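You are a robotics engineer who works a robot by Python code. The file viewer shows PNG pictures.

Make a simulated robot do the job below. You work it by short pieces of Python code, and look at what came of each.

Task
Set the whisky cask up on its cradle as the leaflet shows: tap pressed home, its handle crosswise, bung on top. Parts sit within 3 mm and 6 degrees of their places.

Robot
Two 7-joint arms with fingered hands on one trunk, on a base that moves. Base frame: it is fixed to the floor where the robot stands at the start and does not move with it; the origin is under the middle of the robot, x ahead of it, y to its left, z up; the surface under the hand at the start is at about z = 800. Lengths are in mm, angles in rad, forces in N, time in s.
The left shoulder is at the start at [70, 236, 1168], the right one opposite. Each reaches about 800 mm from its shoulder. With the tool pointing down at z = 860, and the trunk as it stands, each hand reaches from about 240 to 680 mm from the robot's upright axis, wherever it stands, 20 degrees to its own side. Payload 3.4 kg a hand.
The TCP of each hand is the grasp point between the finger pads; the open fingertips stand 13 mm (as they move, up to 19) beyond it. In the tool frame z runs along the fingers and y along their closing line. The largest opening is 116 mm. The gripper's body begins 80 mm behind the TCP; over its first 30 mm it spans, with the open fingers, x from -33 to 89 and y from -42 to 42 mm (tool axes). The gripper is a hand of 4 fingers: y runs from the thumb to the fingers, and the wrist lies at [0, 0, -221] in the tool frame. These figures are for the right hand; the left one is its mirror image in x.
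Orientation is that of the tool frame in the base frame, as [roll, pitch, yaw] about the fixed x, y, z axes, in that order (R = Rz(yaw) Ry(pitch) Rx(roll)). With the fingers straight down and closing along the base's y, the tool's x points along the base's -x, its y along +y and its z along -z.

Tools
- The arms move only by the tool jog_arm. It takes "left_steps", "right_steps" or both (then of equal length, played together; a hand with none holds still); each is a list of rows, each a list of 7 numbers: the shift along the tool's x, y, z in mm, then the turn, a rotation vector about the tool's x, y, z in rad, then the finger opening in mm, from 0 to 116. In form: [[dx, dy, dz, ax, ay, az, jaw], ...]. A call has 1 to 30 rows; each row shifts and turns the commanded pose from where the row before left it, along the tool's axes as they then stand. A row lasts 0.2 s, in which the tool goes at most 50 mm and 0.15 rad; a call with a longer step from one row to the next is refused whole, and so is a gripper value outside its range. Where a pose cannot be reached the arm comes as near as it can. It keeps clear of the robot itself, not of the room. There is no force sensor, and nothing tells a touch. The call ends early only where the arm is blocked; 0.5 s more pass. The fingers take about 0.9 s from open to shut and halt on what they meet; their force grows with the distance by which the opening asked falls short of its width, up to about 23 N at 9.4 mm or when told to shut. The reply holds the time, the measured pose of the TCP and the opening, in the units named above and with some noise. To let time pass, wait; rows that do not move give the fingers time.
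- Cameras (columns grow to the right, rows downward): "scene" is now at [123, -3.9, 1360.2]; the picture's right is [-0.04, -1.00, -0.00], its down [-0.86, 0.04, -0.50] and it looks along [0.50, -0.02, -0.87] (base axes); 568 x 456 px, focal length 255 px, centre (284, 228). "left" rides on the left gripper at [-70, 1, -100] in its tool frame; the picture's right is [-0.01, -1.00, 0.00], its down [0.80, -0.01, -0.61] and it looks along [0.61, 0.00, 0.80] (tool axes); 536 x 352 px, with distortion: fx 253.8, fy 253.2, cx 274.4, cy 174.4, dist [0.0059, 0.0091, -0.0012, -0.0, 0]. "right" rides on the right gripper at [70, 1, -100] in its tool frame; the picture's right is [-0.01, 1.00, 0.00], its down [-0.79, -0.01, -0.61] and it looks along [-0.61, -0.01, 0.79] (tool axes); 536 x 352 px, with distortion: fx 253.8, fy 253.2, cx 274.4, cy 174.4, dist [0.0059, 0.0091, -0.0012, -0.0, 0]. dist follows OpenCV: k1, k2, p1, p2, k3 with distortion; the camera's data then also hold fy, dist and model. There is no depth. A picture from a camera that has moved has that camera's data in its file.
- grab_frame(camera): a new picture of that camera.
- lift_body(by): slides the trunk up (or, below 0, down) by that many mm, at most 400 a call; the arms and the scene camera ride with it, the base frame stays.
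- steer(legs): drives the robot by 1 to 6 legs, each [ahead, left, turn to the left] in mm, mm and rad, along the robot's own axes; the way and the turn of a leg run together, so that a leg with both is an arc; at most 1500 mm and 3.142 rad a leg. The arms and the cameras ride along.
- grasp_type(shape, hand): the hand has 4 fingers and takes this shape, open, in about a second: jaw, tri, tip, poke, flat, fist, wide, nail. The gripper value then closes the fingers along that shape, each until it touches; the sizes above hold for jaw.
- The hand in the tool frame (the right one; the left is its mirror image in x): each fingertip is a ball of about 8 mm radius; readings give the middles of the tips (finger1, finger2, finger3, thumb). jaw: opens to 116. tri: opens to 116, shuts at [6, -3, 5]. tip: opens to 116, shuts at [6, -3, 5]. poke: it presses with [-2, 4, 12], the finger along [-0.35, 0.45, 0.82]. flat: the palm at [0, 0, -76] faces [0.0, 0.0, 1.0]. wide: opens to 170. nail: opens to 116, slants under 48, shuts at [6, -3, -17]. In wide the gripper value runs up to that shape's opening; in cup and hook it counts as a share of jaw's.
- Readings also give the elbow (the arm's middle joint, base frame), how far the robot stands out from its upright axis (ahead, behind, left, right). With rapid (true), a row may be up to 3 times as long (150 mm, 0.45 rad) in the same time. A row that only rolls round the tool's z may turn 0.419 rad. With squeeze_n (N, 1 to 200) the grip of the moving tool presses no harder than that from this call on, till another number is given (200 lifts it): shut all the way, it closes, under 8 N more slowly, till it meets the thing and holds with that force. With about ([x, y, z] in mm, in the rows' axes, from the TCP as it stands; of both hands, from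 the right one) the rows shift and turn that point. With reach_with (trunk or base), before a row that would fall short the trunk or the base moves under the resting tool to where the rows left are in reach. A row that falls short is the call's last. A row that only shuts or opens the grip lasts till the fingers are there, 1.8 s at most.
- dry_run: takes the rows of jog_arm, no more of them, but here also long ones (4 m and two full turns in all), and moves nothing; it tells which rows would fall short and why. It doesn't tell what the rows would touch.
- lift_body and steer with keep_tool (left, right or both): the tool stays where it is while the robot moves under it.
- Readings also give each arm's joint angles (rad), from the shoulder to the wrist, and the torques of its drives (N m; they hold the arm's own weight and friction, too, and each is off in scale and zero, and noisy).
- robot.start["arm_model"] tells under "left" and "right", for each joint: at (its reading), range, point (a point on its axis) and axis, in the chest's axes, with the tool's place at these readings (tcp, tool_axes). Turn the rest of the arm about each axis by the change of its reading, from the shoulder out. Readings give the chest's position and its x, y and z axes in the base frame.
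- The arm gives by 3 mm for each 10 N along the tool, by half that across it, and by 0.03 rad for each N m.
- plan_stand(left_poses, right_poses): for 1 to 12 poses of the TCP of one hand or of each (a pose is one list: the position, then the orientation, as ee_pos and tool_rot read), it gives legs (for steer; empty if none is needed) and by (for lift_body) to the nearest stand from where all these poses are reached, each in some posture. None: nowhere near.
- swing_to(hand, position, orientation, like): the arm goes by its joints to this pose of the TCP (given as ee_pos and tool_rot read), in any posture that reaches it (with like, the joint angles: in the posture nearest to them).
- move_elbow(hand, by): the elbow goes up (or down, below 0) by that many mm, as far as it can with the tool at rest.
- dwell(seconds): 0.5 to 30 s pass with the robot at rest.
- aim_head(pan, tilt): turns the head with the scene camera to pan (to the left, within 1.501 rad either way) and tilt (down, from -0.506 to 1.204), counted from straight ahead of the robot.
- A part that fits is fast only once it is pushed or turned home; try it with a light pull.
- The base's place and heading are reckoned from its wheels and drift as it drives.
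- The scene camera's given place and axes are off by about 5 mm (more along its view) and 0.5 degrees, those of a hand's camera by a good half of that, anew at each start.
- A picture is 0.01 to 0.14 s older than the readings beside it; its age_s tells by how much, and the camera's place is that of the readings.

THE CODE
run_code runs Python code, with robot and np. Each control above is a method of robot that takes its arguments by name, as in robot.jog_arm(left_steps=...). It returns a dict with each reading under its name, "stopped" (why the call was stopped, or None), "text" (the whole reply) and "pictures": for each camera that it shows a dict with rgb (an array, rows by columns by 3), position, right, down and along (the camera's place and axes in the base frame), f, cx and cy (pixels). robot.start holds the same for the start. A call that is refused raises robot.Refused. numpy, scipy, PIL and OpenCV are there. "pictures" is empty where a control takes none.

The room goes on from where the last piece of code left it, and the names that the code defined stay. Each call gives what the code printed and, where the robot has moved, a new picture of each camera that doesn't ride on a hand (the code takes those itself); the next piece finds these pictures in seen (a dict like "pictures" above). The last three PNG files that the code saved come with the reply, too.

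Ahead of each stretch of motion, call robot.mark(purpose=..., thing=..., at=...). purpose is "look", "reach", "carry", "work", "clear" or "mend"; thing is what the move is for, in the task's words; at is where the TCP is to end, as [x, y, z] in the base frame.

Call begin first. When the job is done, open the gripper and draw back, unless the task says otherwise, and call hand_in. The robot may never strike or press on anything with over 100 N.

Request:
begin()

```text
The code runs in /workdir/runs/start0.
t: 0.0
left_ee_pos: [565.8, 112.0, 1125.4]
left_tool_rot: [-3.141, -0.004, 3.141]
left_grip_width: 115.8
left_shape: jaw
left_fingertips: [[-19.3, 66.4, 4.8], [19.5, 65.8, 5.1], [19.2, -66.5, 4.3], [-19.3, -65.8, 5.0]]
left_joint angles: [1.775, 0.257, -1.276, 0.965, -1.604, 1.967, -0.84]
left_joint torques: [15.48, 0.51, 4.14, 0.5, -0.03, -0.12, 0.01]
left_elbow: [334.5, 278.9, 1234.7]
right_ee_pos: [431.4, -231.0, 1067.3]
right_tool_rot: [-3.141, -0.002, -3.141]
right_grip_width: 116.0
right_shape: jaw
right_fingertips: [[19.1, 65.5, 4.4], [-19.2, 65.8, 5.2], [-19.1, -66.3, 5.7], [19.5, -65.9, 5.2]]
right_joint angles: [1.433, 0.937, -1.019, 1.927, -1.492, 2.011, 2.553]
right_joint torques: [9.22, 0.89, 6.03, -0.43, -0.02, -0.04, -0.07]
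right_elbow: [249.8, -441.4, 1159.1]
trunk travel left (down, up): [-675.0, 265.0]
robot x, y, heading: [2.6, 0.1, 0.003]
stands out: [662.0, 263.0, 352.0, 517.0]
chest position: [2.8, -1.6, 1168.3]
chest axes: [[1.0, 0.0, -0.0032], [0.0, 1.0, 0.0007], [0.0032, -0.0007, 1.0]]
head pan, tilt: [-0.042, 1.044]
at 0 s; pictures: scene
```

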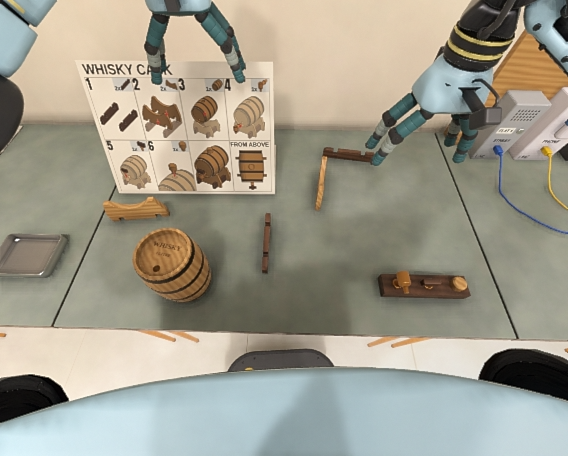

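```python
import numpy as np, cv2, json
from PIL import Image
print({k:(v if k not in('pictures','text') else None) for k,v in robot.start.items()})
P={}
for c in ['scene','left','right']:
    r=robot.grab_frame(camera=c)
    p=r['pictures'][c]; P[c]=p
    print(c,{k:v for k,v in p.items() if k!='rgb'})
def save(img,name,s=2,box=None):
    im=Image.fromarray(img)
    if box: im=im.crop(box)
    im=im.resize((int(im.width*s),int(im.height*s)),Image.LANCZOS); im.save(name)
save(P['scene']['rgb'],'a.png',5,(70,50,290,200))
save(P['left']['rgb'],'b.png',2.5)
save(P['right']['rgb'],'c.png',2.5)
```

```text
{'stopped': None, 'text': None, 't': 0.0, 'left_ee_pos': [565.8, 112.0, 1125.4], 'left_tool_rot': [-3.141, -0.004, 3.141], 'left_grip_width': 115.8, 'left_shape': 'jaw', 'left_fingertips': [[-19.3, 66.4, 4.8], [19.5, 65.8, 5.1], [19.2, -66.5, 4.3], [-19.3, -65.8, 5.0]], 'left_joint angles': [1.775, 0.257, -1.276, 0.965, -1.604, 1.967, -0.84], 'left_joint torques': [15.48, 0.51, 4.14, 0.5, -0.03, -0.12, 0.01], 'left_elbow': [334.5, 278.9, 1234.7], 'right_ee_pos': [431.4, -231.0, 1067.3], 'right_tool_rot': [-3.141, -0.002, -3.141], 'right_grip_width': 116.0, 'right_shape': 'jaw', 'right_fingertips': [[19.1, 65.5, 4.4], [-19.2, 65.8, 5.2], [-19.1, -66.3, 5.7], [19.5, -65.9, 5.2]], 'right_joint angles': [1.433, 0.937, -1.019, 1.927, -1.492, 2.011, 2.553], 'right_joint torques': [9.22, 0.89, 6.03, -0.43, -0.02, -0.04, -0.07], 'right_elbow': [249.8, -441.4, 1159.1], 'trunk travel left (down, up)': [-675.0, 265.0], 'robot x, y, heading': [2.6, 0.1, 0.003], 'stands out': [662.0, 263.0, 352.0, 517.0], 'chest position': [2.8, -1.6, 1168.3], 'chest axes': [[1.0, 0.0, -0.0032], [0.0, 1.0, 0.0007], [0.0032, -0.0007, 1.0]], 'head pan, tilt': [-0.042, 1.044], 'pictures': None, 'arm_model':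 {'left': {'at': [1.77483, 0.25709, -1.27514, 0.96534, -1.60448, 1.96629, -0.84003], 'range': [[-1.15192, 2.96706], [-0.40143, 2.56563], [-2.56563, 2.56563], [0.03491, 2.51327], [-2.86234, 2.86234], [-2.00713, 2.00713], [-3.00197, 3.00197]], 'point': [[66.3, 170.0, 0.2], [66.3, 236.9, 0.1], [143.9, 257.8, 16.5], [330.2, 279.9, 64.1], [416.2, 241.2, 101.1], [557.6, 114.2, 181.5], [557.9, 114.1, 126.5]], 'axis': [[0.0, -1.0, 0.0007], [-0.2057, 0.0007, 0.9786], [-0.9465, -0.2544, -0.1987], [0.2692, -0.2824, -0.9207], [-0.6851, 0.6158, -0.3892], [0.6674, 0.7447, 0.0032], [-0.0054, 0.0005, 1.0]], 'slides': [False, False, False, False, False, False, False], 'tcp': [558.8, 114.0, -40.0], 'tool_axes': [[-1.0, -0.0001, -0.0054], [-0.0001, 1.0, -0.0005], [0.0054, -0.0005, -1.0]]}, 'right': {'at': [1.43361, 0.93742, -1.01927, 1.92632, -1.49313, 2.01062, 2.55411], 'range': [[-1.15192, 2.96706], [-0.40143, 2.56563], [-2.56563, 2.56563], [0.03491, 2.51327], [-2.86234, 2.86234], [-2.00713, 2.00713], [-3.00197, 3.00197]], 'point': [[66.3, -168.4, 0.4], [66.3, -235.3, 0.5], [114.4, -301.4, -6.0], [248.2, -441.3, -8.8], [320.0, -384.8, 34.9], [423.0, -229.3, 123.2], [423.3, -229.3, 68.2]], 'axis': [[0.0, -1.0, 0.0007], [-0.1336, -0.0007, -0.991], [0.5865, -0.8061, -0.0785], [-0.3048, -0.3095, 0.9007], [0.4993, 0.7534, 0.4279], [-0.8322, 0.5544, -0.0049], [0.0054, -0.0008, -1.0]], 'slides': [False, False, False, False, False, False, False], 'tcp': [424.2, -229.5, -98.2], 'tool_axes': [[-1.0, 0.0001, -0.0054], [0.0001, 1.0, -0.0008], [0.0054, -0.0008, -1.0]]}}}
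scene {'position': array([ 123. ,   -3.9, 1360.2]), 'right': array([-4.260e-02, -9.991e-01, -5.000e-04]), 'down': array([-0.8648,  0.0371, -0.5008]), 'along': array([ 0.5004, -0.0209, -0.8656]), 'f': 255.4, 'cx': 284.0, 'cy': 228.0, 'age_s': 0.035}
left {'position': array([ 636.4,  113.1, 1225.4]), 'right': array([ 0.0084, -1.    , -0.0017]), 'down': array([-0.7938, -0.0076,  0.6081]), 'along': array([-0.6081, -0.0037, -0.7938]), 'f': 253.8, 'cx': 274.4, 'cy': 174.4, 'fy': 253.2, 'dist': array([ 0.0059,  0.0091, -0.0012, -0.    ,  0.    ]), 'model': 'radial', 'age_s': 0.023}
right {'position': array([ 362.7, -230.3, 1167.3]), 'right': array([9.3e-03, 1.0e+00, 5.0e-04]), 'down': array([ 0.7959, -0.0077,  0.6054]), 'along': array([ 0.6054, -0.0053, -0.7959]), 'f': 253.8, 'cx': 274.4, 'cy': 174.4, 'fy': 253.2, 'dist': array([ 0.0059,  0.0091, -0.0012, -0.    ,  0.    ]), 'model': 'radial', 'age_s': 0.014}
at 0 s; pictures: a.png, b.png, c.png
```

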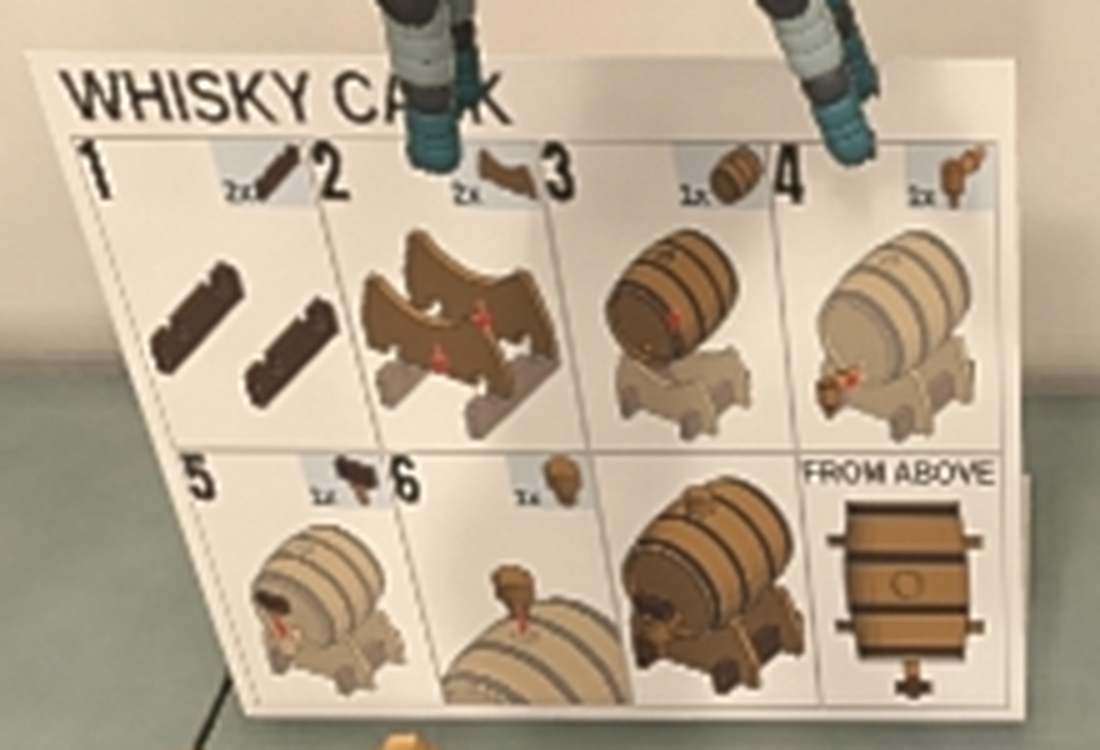

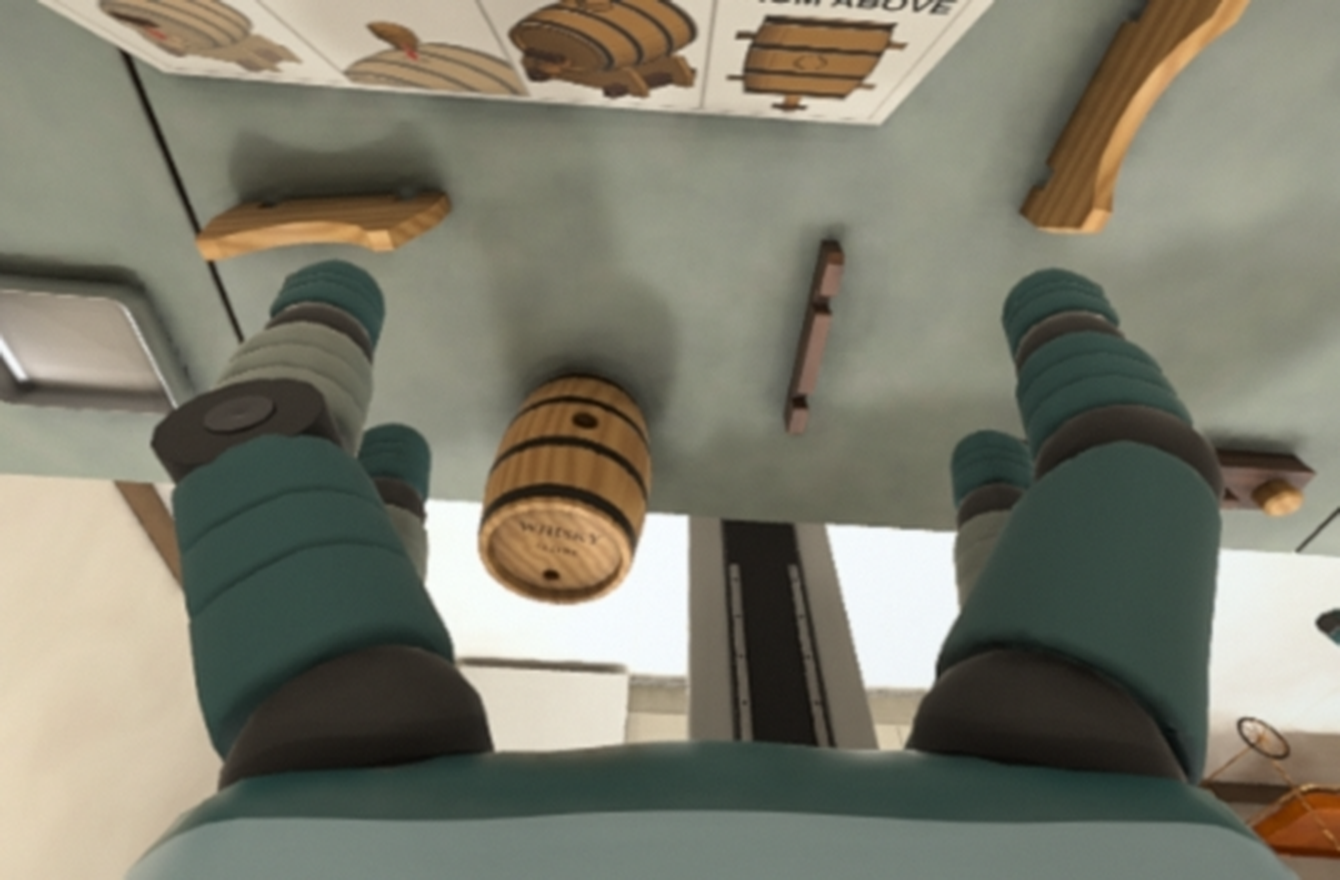

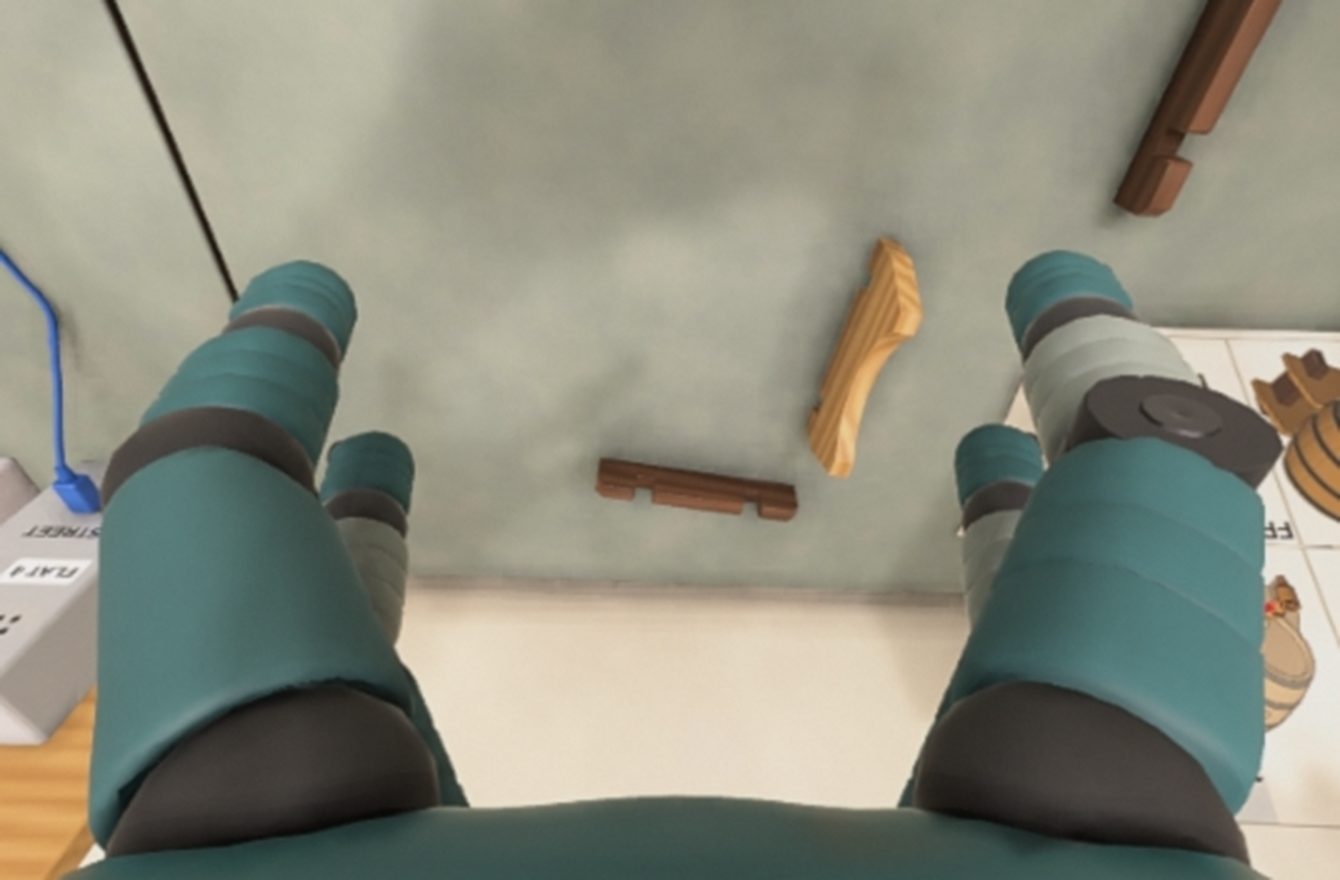

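```python
def grab(c,n=6):
    ims=[];ps=[]
    for i in range(n):
        p=robot.grab_frame(camera=c)['pictures'][c]; ims.append(p['rgb'].astype(float)); ps.append(p)
    q=dict(ps[-1]); q['rgb']=np.clip(np.mean(ims,0),0,255).astype(np.uint8)
    for k in ['position','right','down','along']: q[k]=np.mean([np.array(p[k],float) for p in ps],0)
    return q
S0=grab('scene',12); L0=grab('left',8); R0=grab('right',8)
def save(img,name,s=2,box=None,grid=None,gamma=1):
    if isinstance(img,dict): img=img['rgb']
    if gamma!=1: img=(255*(img/255.)**gamma).astype(np.uint8)
    im=Image.fromarray(img)
    if box is None: box=(0,0,im.width,im.height)
    im=im.crop(box)
    im=im.resize((int(im.width*s),int(im.height*s)),Image.BICUBIC)
    a=np.array(im)
    if grid:
        for x in range((box[0]//grid+1)*grid,box[2],grid):
            X=int((x-box[0]+.5)*s); cv2.line(a,(X,0),(X,8),(255,0,0),1); cv2.putText(a,str(x),(X-12,20),0,.4,(0,0,255),1)
        for y in range((box[1]//grid+1)*grid,box[3],grid):
            Y=int((y-box[1]+.5)*s); cv2.line(a,(0,Y),(8,Y),(255,0,0),1); cv2.putText(a,str(y),(10,Y+4),0,.4,(0,0,255),1)
    Image.fromarray(a).save(name)
save(S0,'a.png',10,(365,255,485,315),10,0.8)
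save(S0,'b.png',7,(90,185,290,315),10)
save(S0,'c.png',8,(245,130,400,280),10)
```

```text
at 0 s; pictures: a.png, b.png, c.png
```

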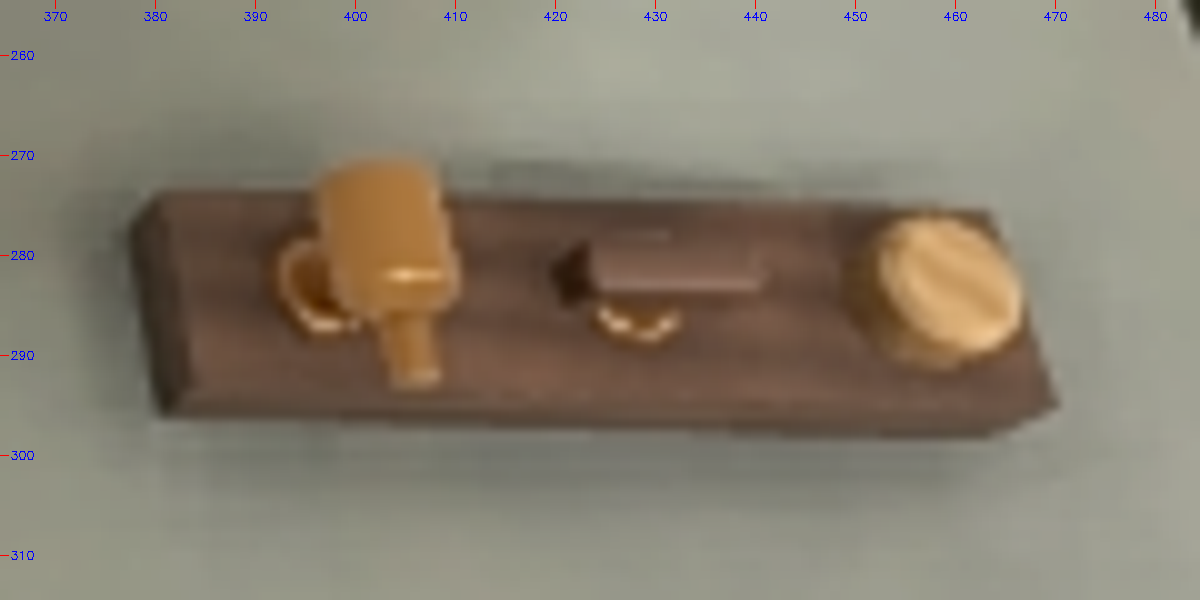

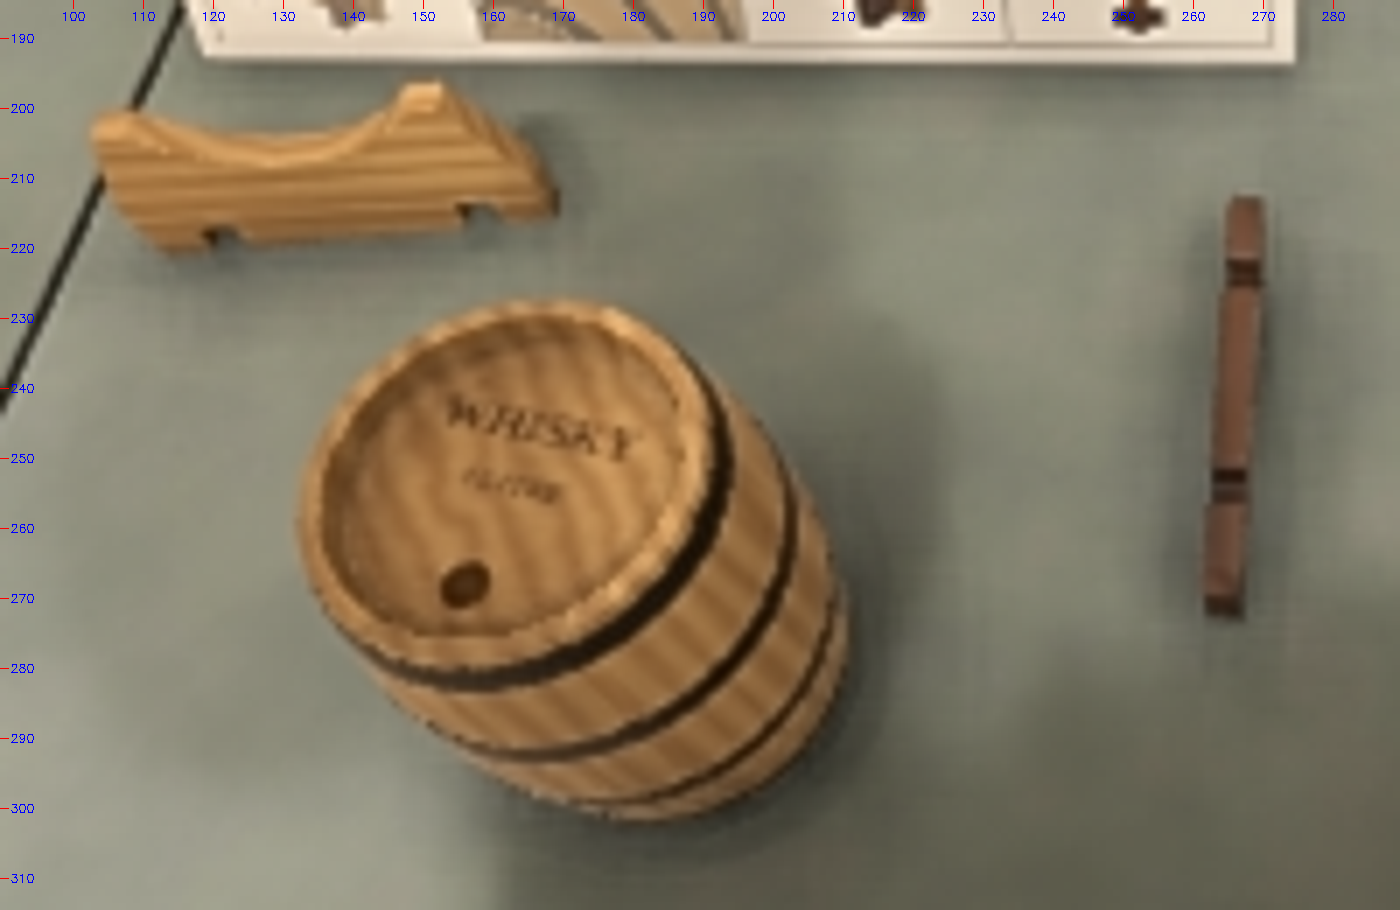

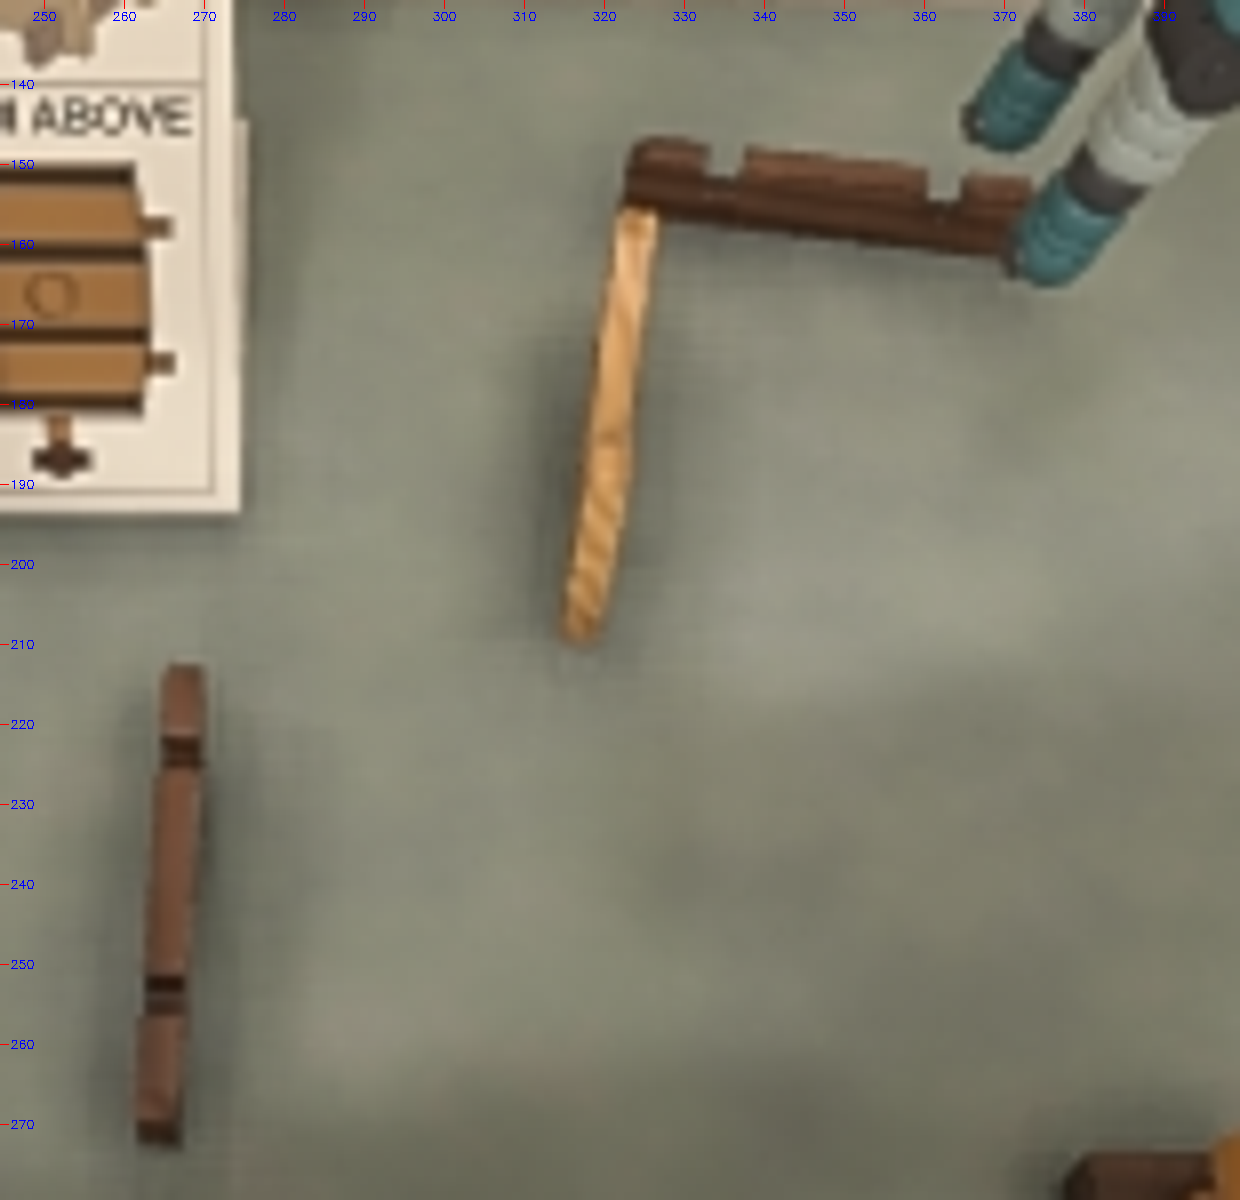

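```python
save(S0,'a.png',12,(80,70,190,145))
save(S0,'b.png',12,(175,70,280,145))
save(S0,'c.png',8.5,(105,135,280,197))
```

```text
at 0 s; pictures: a.png, b.png, c.png
```

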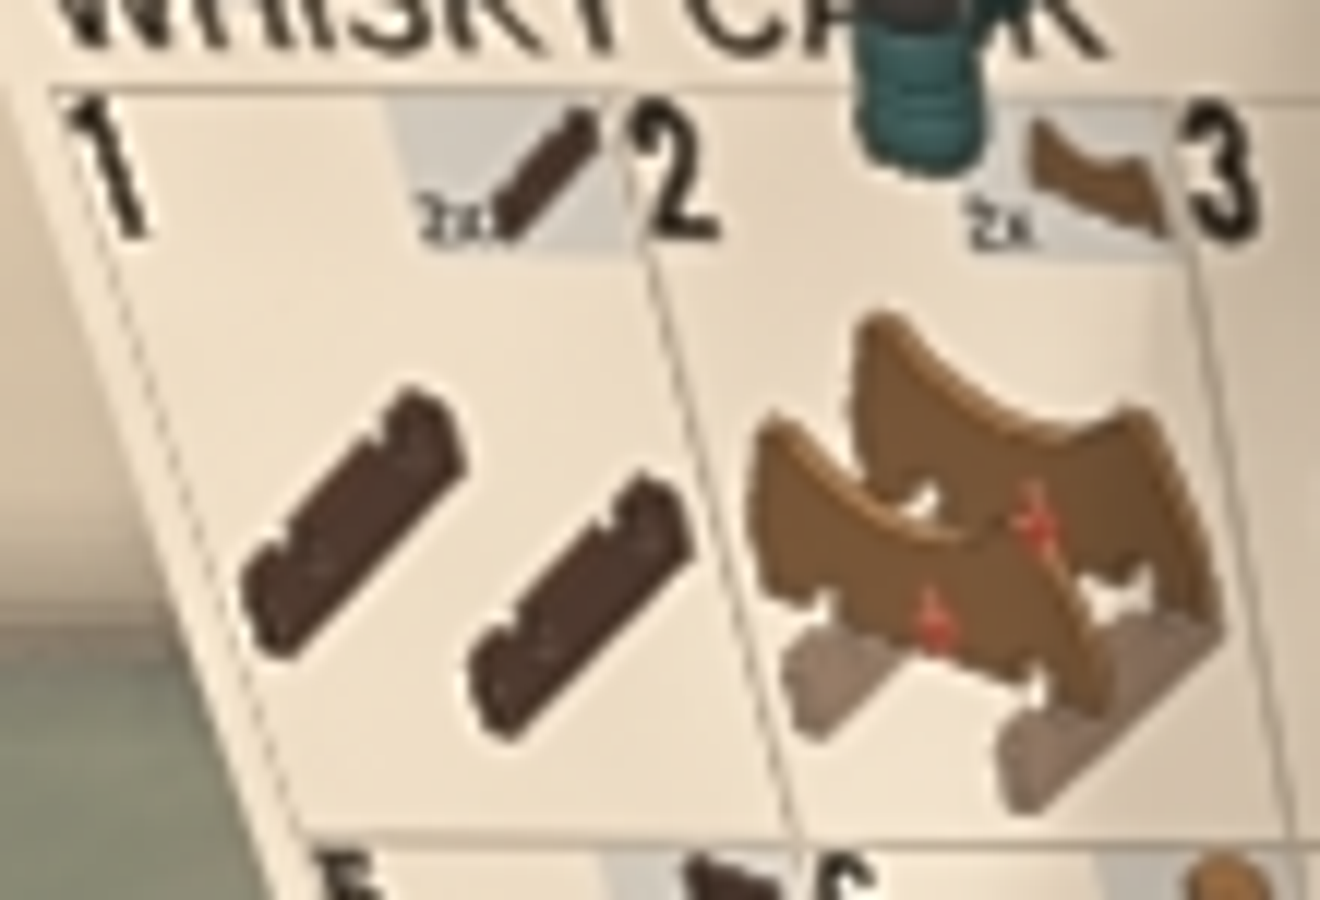

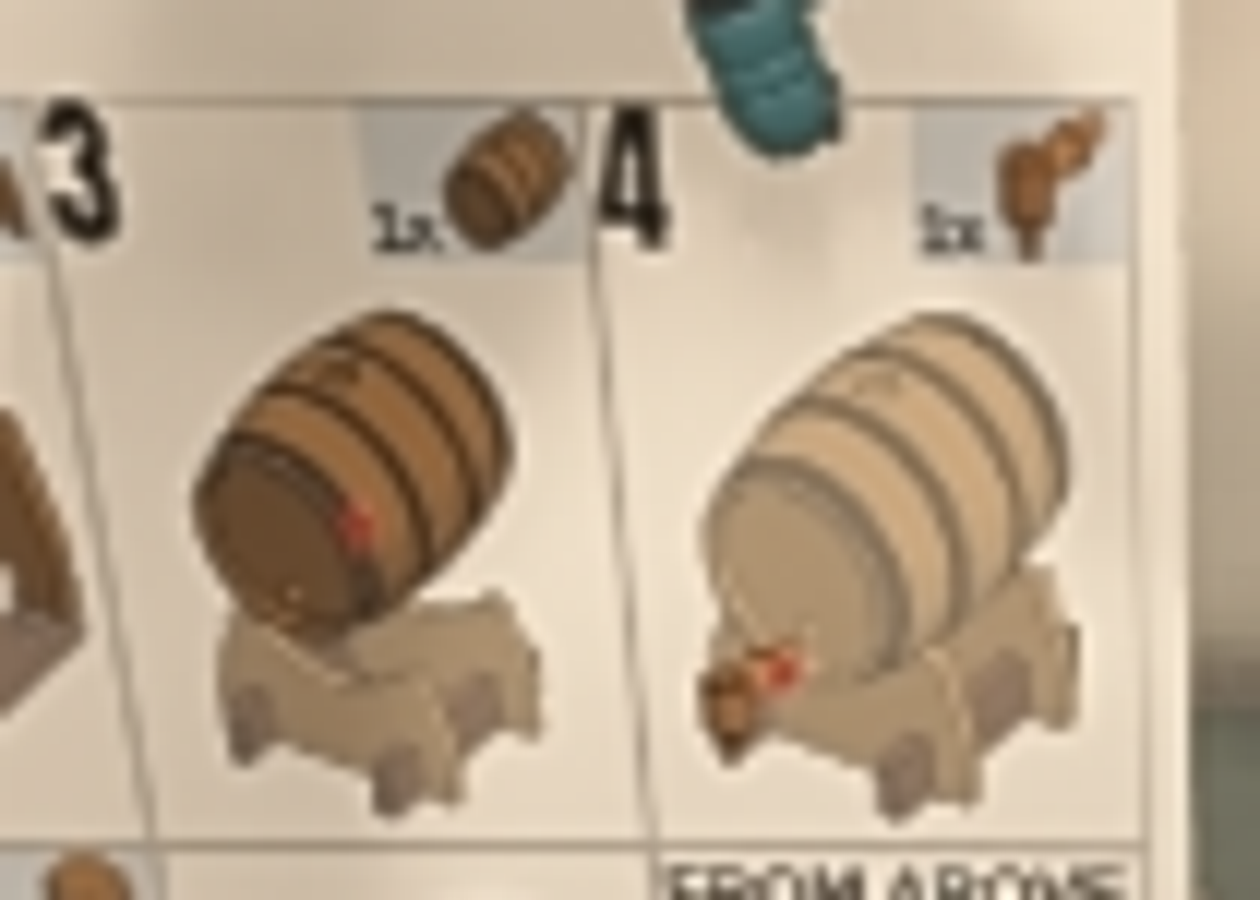

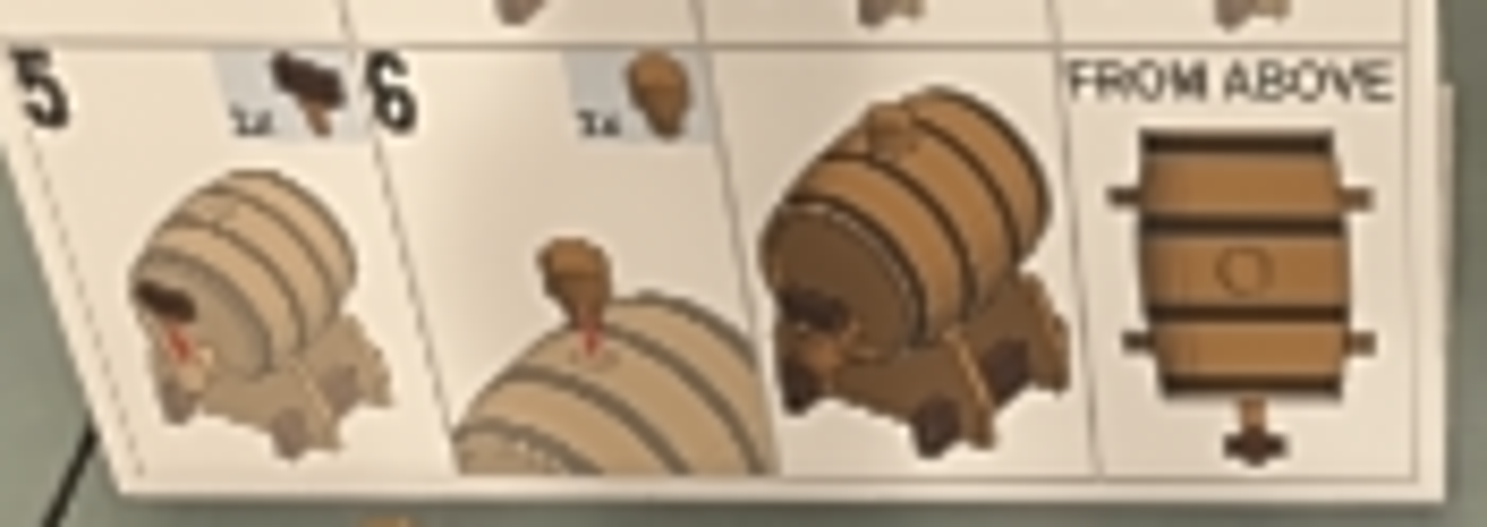

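```python
save(L0,'a.png',7,(170,80,360,255),10)
save(R0,'b.png',8,(225,80,385,220),10)
save(L0,'c.png',6,(60,0,290,115),10)
```

```text
at 0 s; pictures: a.png, b.png, c.png
```

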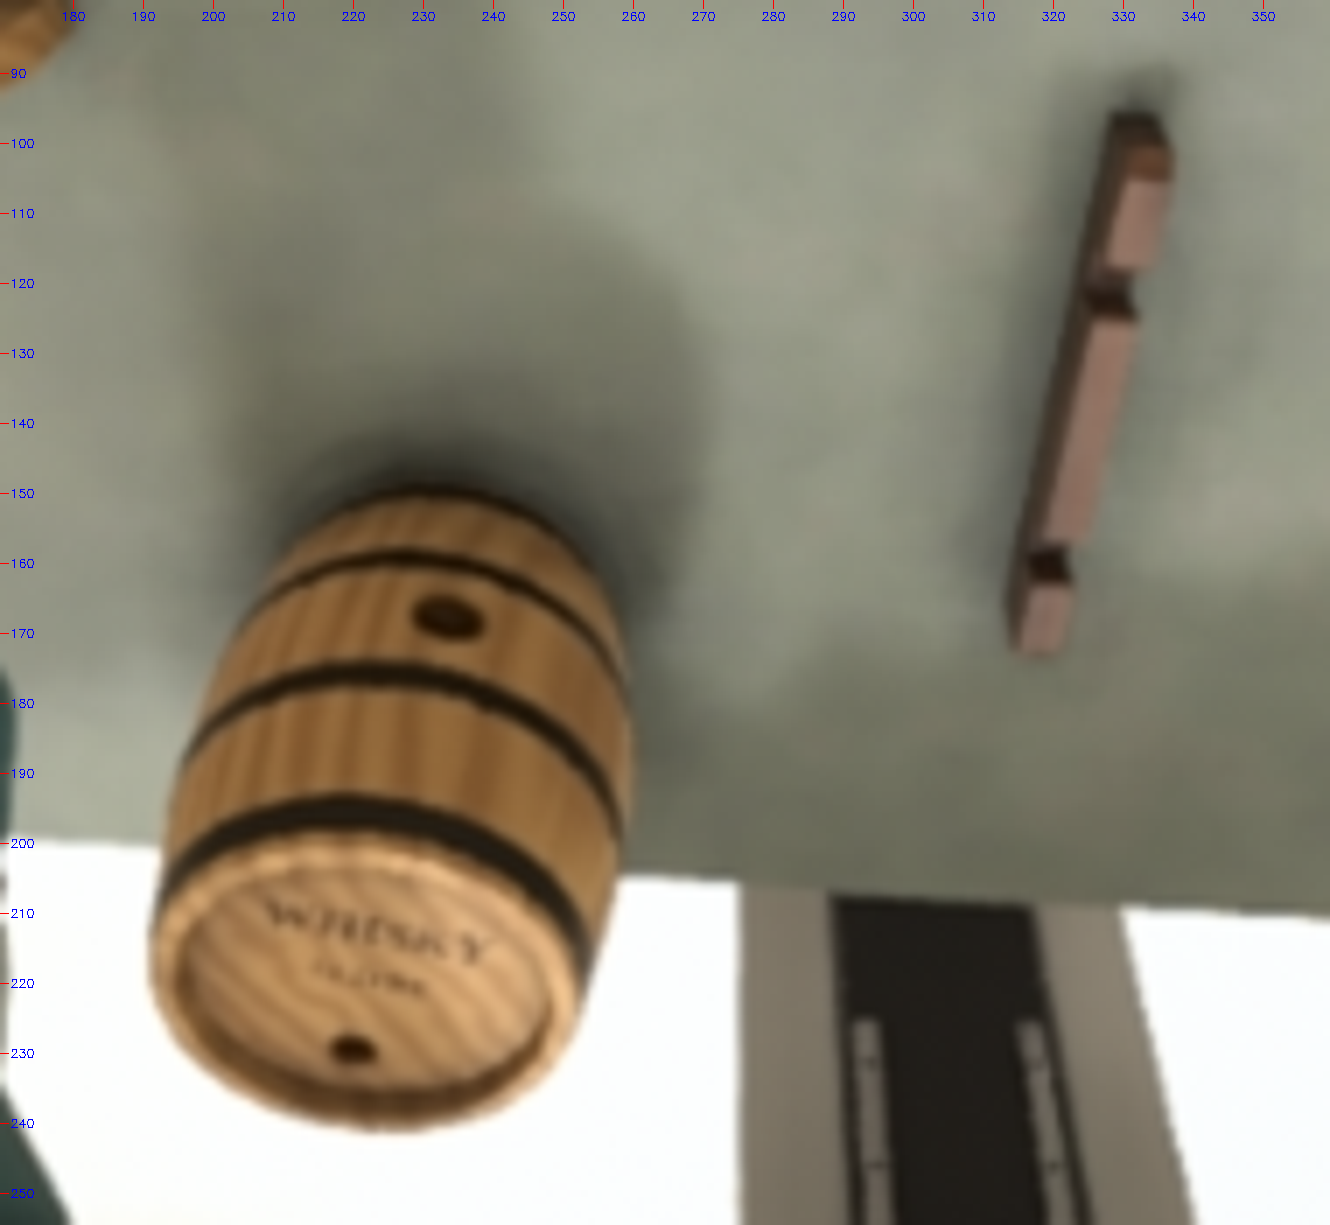

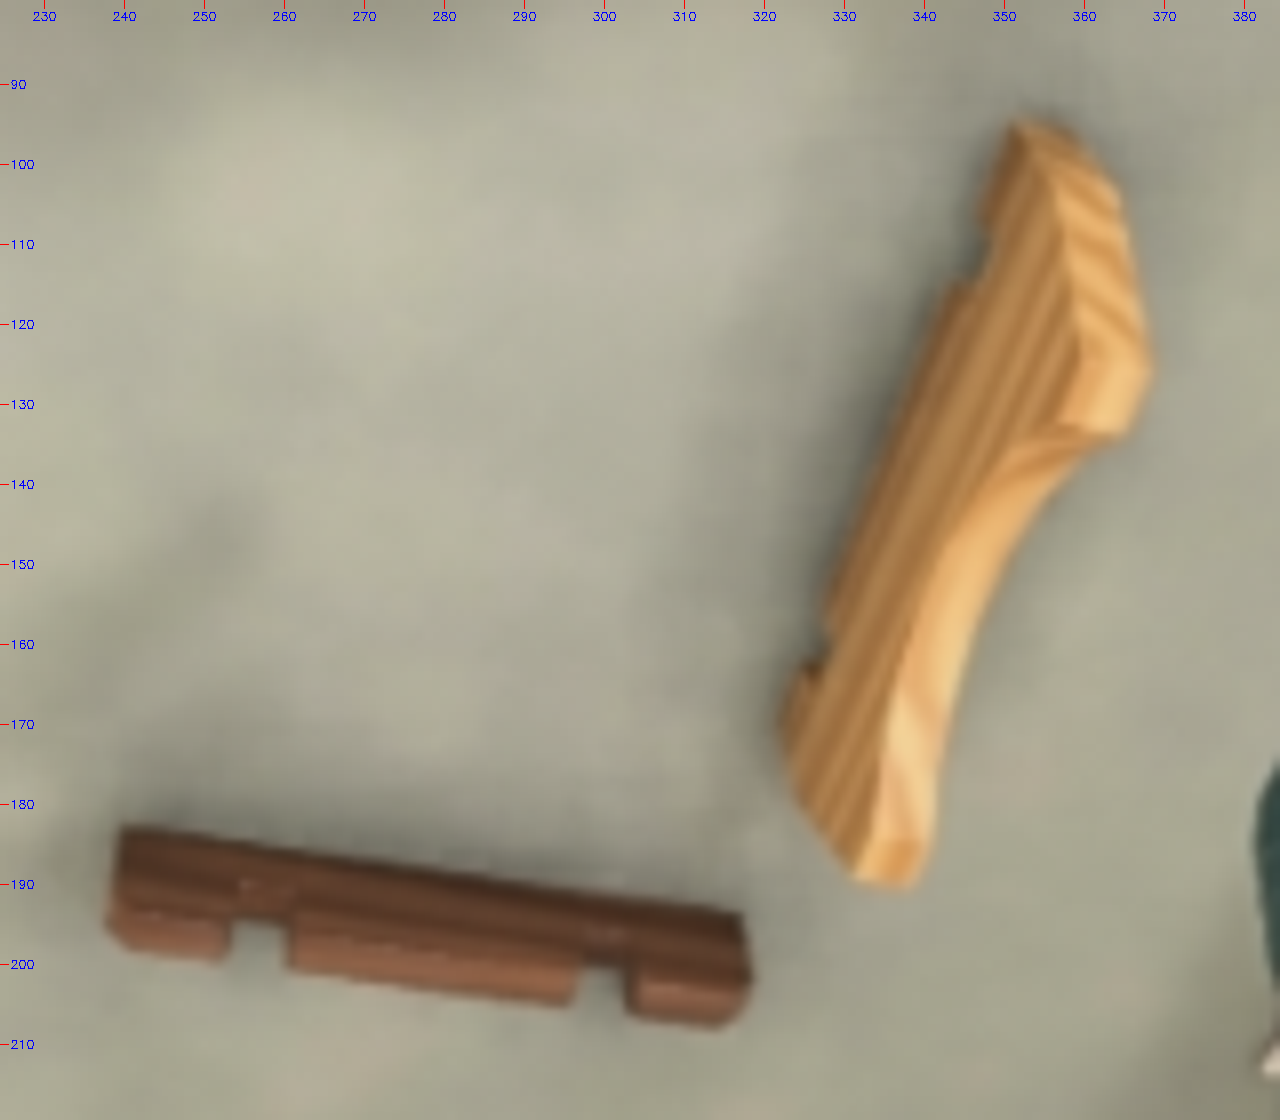

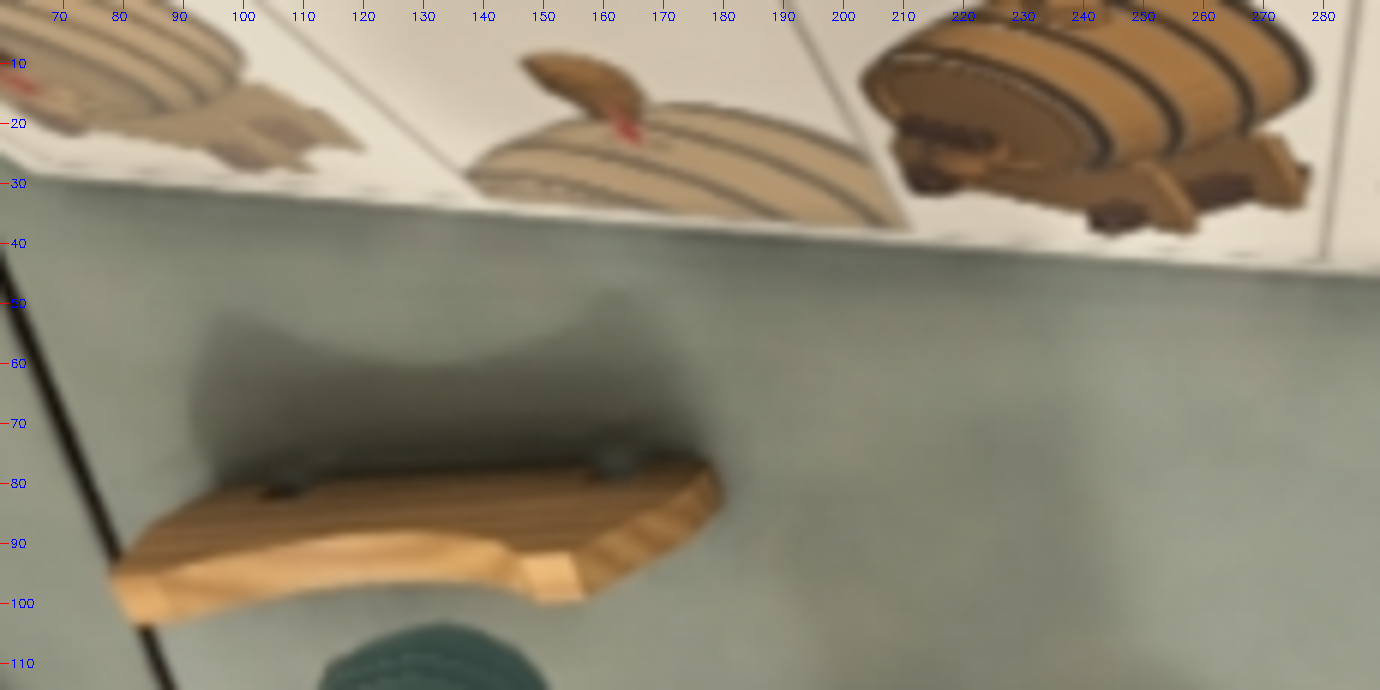

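```python
from scipy.spatial.transform import Rotation as Rot
from scipy.optimize import least_squares
np.set_printoptions(precision=1,suppress=True,linewidth=160)
def camK(p):
    if 'dist' in p: return np.array([[p['f'],0,p['cx']],[0,p['fy'],p['cy']],[0,0,1.]]),np.array(p['dist'],float)
    return np.array([[p['f'],0,p['cx']-.5],[0,p['f'],p['cy']-.5],[0,0,1.]]),np.zeros(5)
def camR(p):
    M=np.array([p['right'],p['down'],p['along']],float).T
    u,s,v=np.linalg.svd(M); return u@v
def ray(p,uv):
    K,d=camK(p); n=cv2.undistortPoints(np.array([[uv]],float),K,d)[0,0]
    v=camR(p)@np.array([n[0],n[1],1]); return np.array(p['position'],float),v/np.linalg.norm(v)
def proj(p,X):
    X=np.atleast_2d(np.array(X,float)); K,d=camK(p)
    c=(X-np.array(p['position']))@camR(p)
    x=c[:,0]/c[:,2];y=c[:,1]/c[:,2];r2=x*x+y*y
    f=1+d[0]*r2+d[1]*r2*r2
    xd=x*f+2*d[2]*x*y+d[3]*(r2+2*x*x); yd=y*f+d[2]*(r2+2*y*y)+2*d[3]*x*y
    return np.c_[K[0,0]*xd+K[0,2],K[1,1]*yd+K[1,2]]
def atz(p,uv,z):
    o,v=ray(p,uv); return o+v*(z-o[2])/v[2]
def tri(*obs):
    A=np.zeros((3,3));b=np.zeros(3)
    for p,uv in obs:
        o,v=ray(p,uv);M=np.eye(3)-np.outer(v,v);A+=M;b+=M@o
    X=np.linalg.solve(A,b)
    return X,[np.round(proj(p,X)[0]-uv,1) for p,uv in obs]
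print('taphole',tri((S0,(155.9,268.1)),(L0,(219.9,229.6))))
print('railA near notch, near top edge',tri((S0,(265,256.3)),(L0,(319.5,163.2))))
print('railA far notch, near top edge',tri((S0,(266.8,225.6)),(L0,(328.8,125.2))))
print('railA far notch, far top edge',tri((S0,(267.1,221.5)),(L0,(330.5,117.8))))
print('railA near notch, far top edge',tri((S0,(265.2,251.3)),(L0,(321.6,157.0))))
print('saddleL horn R',tri((S0,(149.8,198.3)),(L0,(151.3,95.8))))
print('saddleL horn L',tri((S0,(105.5,202.5)),(L0,(84,99.3))))
print('saddleR near horn',tri((S0,(320.8,186.3)),(R0,(363,129.7))))
print('saddleR far horn',tri((S0,(324,157)),(R0,(335.5,187.5))))
print('railB left notch left top far',tri((S0,(333.2,147.4)),(R0,(302.8,206.5))))
print('railB left notch right top far',tri((S0,(337.7,147.8)),(R0,(295.8,205.2))))
print('railB r notch left top far',tri((S0,(360.3,150.6)),(R0,(260.2,200.5))))
print('railB r notch r top far',tri((S0,(364.8,151.2)),(R0,(253,199.5))))
print('railB bottom left near',tri((S0,(322.5,155.6)),(R0,(317,193.7))))
for uv in [(239.5,182.7),(317,193.7)]: print(atz(R0,uv,800))
for uv in [(113,220.6),(169,215.2),(261.5,272.5),(267,272.8),(380.5,296),(463,298.2),(0,326),(568,341),(118,192.5),(274.5,193.5)]: print(uv,atz(S0,uv,800))
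```

```text
taphole (array([294.2, 207.9, 938.5]), [array([2.4, 0. ]), array([-2.1,  0.9])])
railA near notch, near top edge (array([358.4,  26.7, 826.5]), [array([ 0.7, -0.2]), array([-0.9,  0.1])])
railA far notch, near top edge (array([438.7,  21.1, 827.6]), [array([ 0.9, -0.3]), array([-1.4,  0.2])])
railA far notch, far top edge (array([451.5,  20. , 825.9]), [array([ 1. , -0.3]), array([-1.6,  0.3])])
railA near notch, far top edge (array([371.6,  25.2, 825.4]), [array([ 1.1, -0.3]), array([-1.4,  0.2])])
saddleL horn R (array([501.1, 294.4, 867.1]), [array([2.2, 0.3]), array([-3.4,  0.8])])
saddleL horn L (array([493.3, 395.9, 865.2]), [array([2.9, 0.7]), array([-4.7,  1. ])])
saddleR near horn (array([ 521.8, -113.5,  863.9]), [array([0.2, 0.6]), array([0.4, 1.1])])
saddleR far horn (array([ 626.7, -134.8,  858.2]), [array([0.1, 0.5]), array([0.2, 0.8])])
railB left notch left top far (array([ 709.7, -178.5,  815.1]), [array([0. , 0.1]), array([0. , 0.2])])
railB left notch right top far (array([ 707.4, -191.9,  814.4]), [array([0. , 0.3]), array([0.1, 0.4])])
railB r notch left top far (array([ 699.7, -260.6,  808.2]), [array([0. , 0.2]), array([0.1, 0.3])])
railB r notch r top far (array([ 698.6, -274.5,  806.4]), [array([0. , 0.2]), array([0.1, 0.3])])
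railB bottom left near (array([ 700. , -148.4,  790.9]), [array([0.1, 0.5]), array([0.2, 0.8])])
[ 660.9 -298.   800. ]
[ 689.8 -150.9  800. ]
(113, 220.6) [486.2 420.4 800. ]
(169, 215.2) [496.7 279.3 800. ]
(261.5, 272.5) [329.6  38.2 800. ]
(267, 272.8) [328.3  25.6 800. ]
(380.5, 296) [ 264.3 -222.6  800. ]
(463, 298.2) [ 251.8 -401.4  800. ]
(0, 326) [236.4 579.7 800. ]
(568, 341) [ 158.3 -578.9  800. ]
(118, 192.5) [577.6 433.1 800. ]
(274.5, 193.5) [555.7   2.7 800. ]
at 0 s; pictures: none, as the robot has not moved
```

```python
st=robot.start
def pose(r,h): return np.array(r[h+'_ee_pos'],float),Rot.from_euler('xyz',r[h+'_tool_rot']).as_matrix()
def overlay(p,name,s,box,pts=[],lines=[],grid=10,gamma=1,uvs=[]):
    save(p,name,s,box,grid,gamma); a=np.array(Image.open(name))
    if box is None: box=(0,0)
    f=lambda uv:(int(round(((uv[0]-box[0]+.5)*s-.5)*16)),int(round(((uv[1]-box[1]+.5)*s-.5)*16)))
    for X in pts:
        cv2.circle(a,f(proj(p,X)[0]),3*16,(255,0,0),1,cv2.LINE_AA,4)
    for uv in uvs: cv2.circle(a,f(uv),24,(0,255,0),-1,cv2.LINE_AA,4)
    for L in lines:
        L=np.array(L,float)
        if np.any((L-np.array(p['position']))@camR(p)[:,2]<10): continue
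        uv=proj(p,L)
        for i in range(len(uv)-1):
            if np.abs(uv[i:i+2]).max()<3000: cv2.line(a,f(uv[i]),f(uv[i+1]),(0,255,255),1,cv2.LINE_AA,4)
    Image.fromarray(a).save(name)
def ballring(p,C,r):
    o=np.array(p['position']);v=(C-o)/np.linalg.norm(C-o);a=np.cross(v,[.3,.5,.1]);a/=np.linalg.norm(a);b=np.cross(v,a)
    t=np.linspace(0,2*np.pi,30);return C+r*(np.outer(np.cos(t),a)+np.outer(np.sin(t),b))
tips=[]
for h in ['left','right']:
    t,R=pose(st,h); tips+= [t+R@np.array(q) for q in st[h+'_fingertips']]
overlay(S0,'a.png',9,(130,0,260,95),lines=[ballring(S0,c,8) for c in tips[:4]])
overlay(S0,'b.png',6,(350,0,568,175),lines=[ballring(S0,c,8) for c in tips[4:]])
overlay(R0,'c.png',2.5,(0,0,536,352),lines=[ballring(R0,c,8) for c in tips[4:]],grid=50)
print(atz(S0,(280,350),300),atz(S0,(280,367),1200))
for yaw in [np.pi+0.0, np.pi+1.37, np.pi-1.77]:
    print(robot.plan_stand(right_poses=[[680,-225,818,np.pi,0,yaw]])['text'])
```

```text
[205.6   6.3 300. ] [ 127.    -2.1 1200. ]
legs: [[225.0, 0.0, 0.0]]
by: 0.0
legs: [[225.0, 0.0, 0.0]]
by: 0.0
legs: [[225.0, 0.0, 0.0]]
by: 0.0
at 0 s; pictures: scene, a.png, b.png, c.png
```

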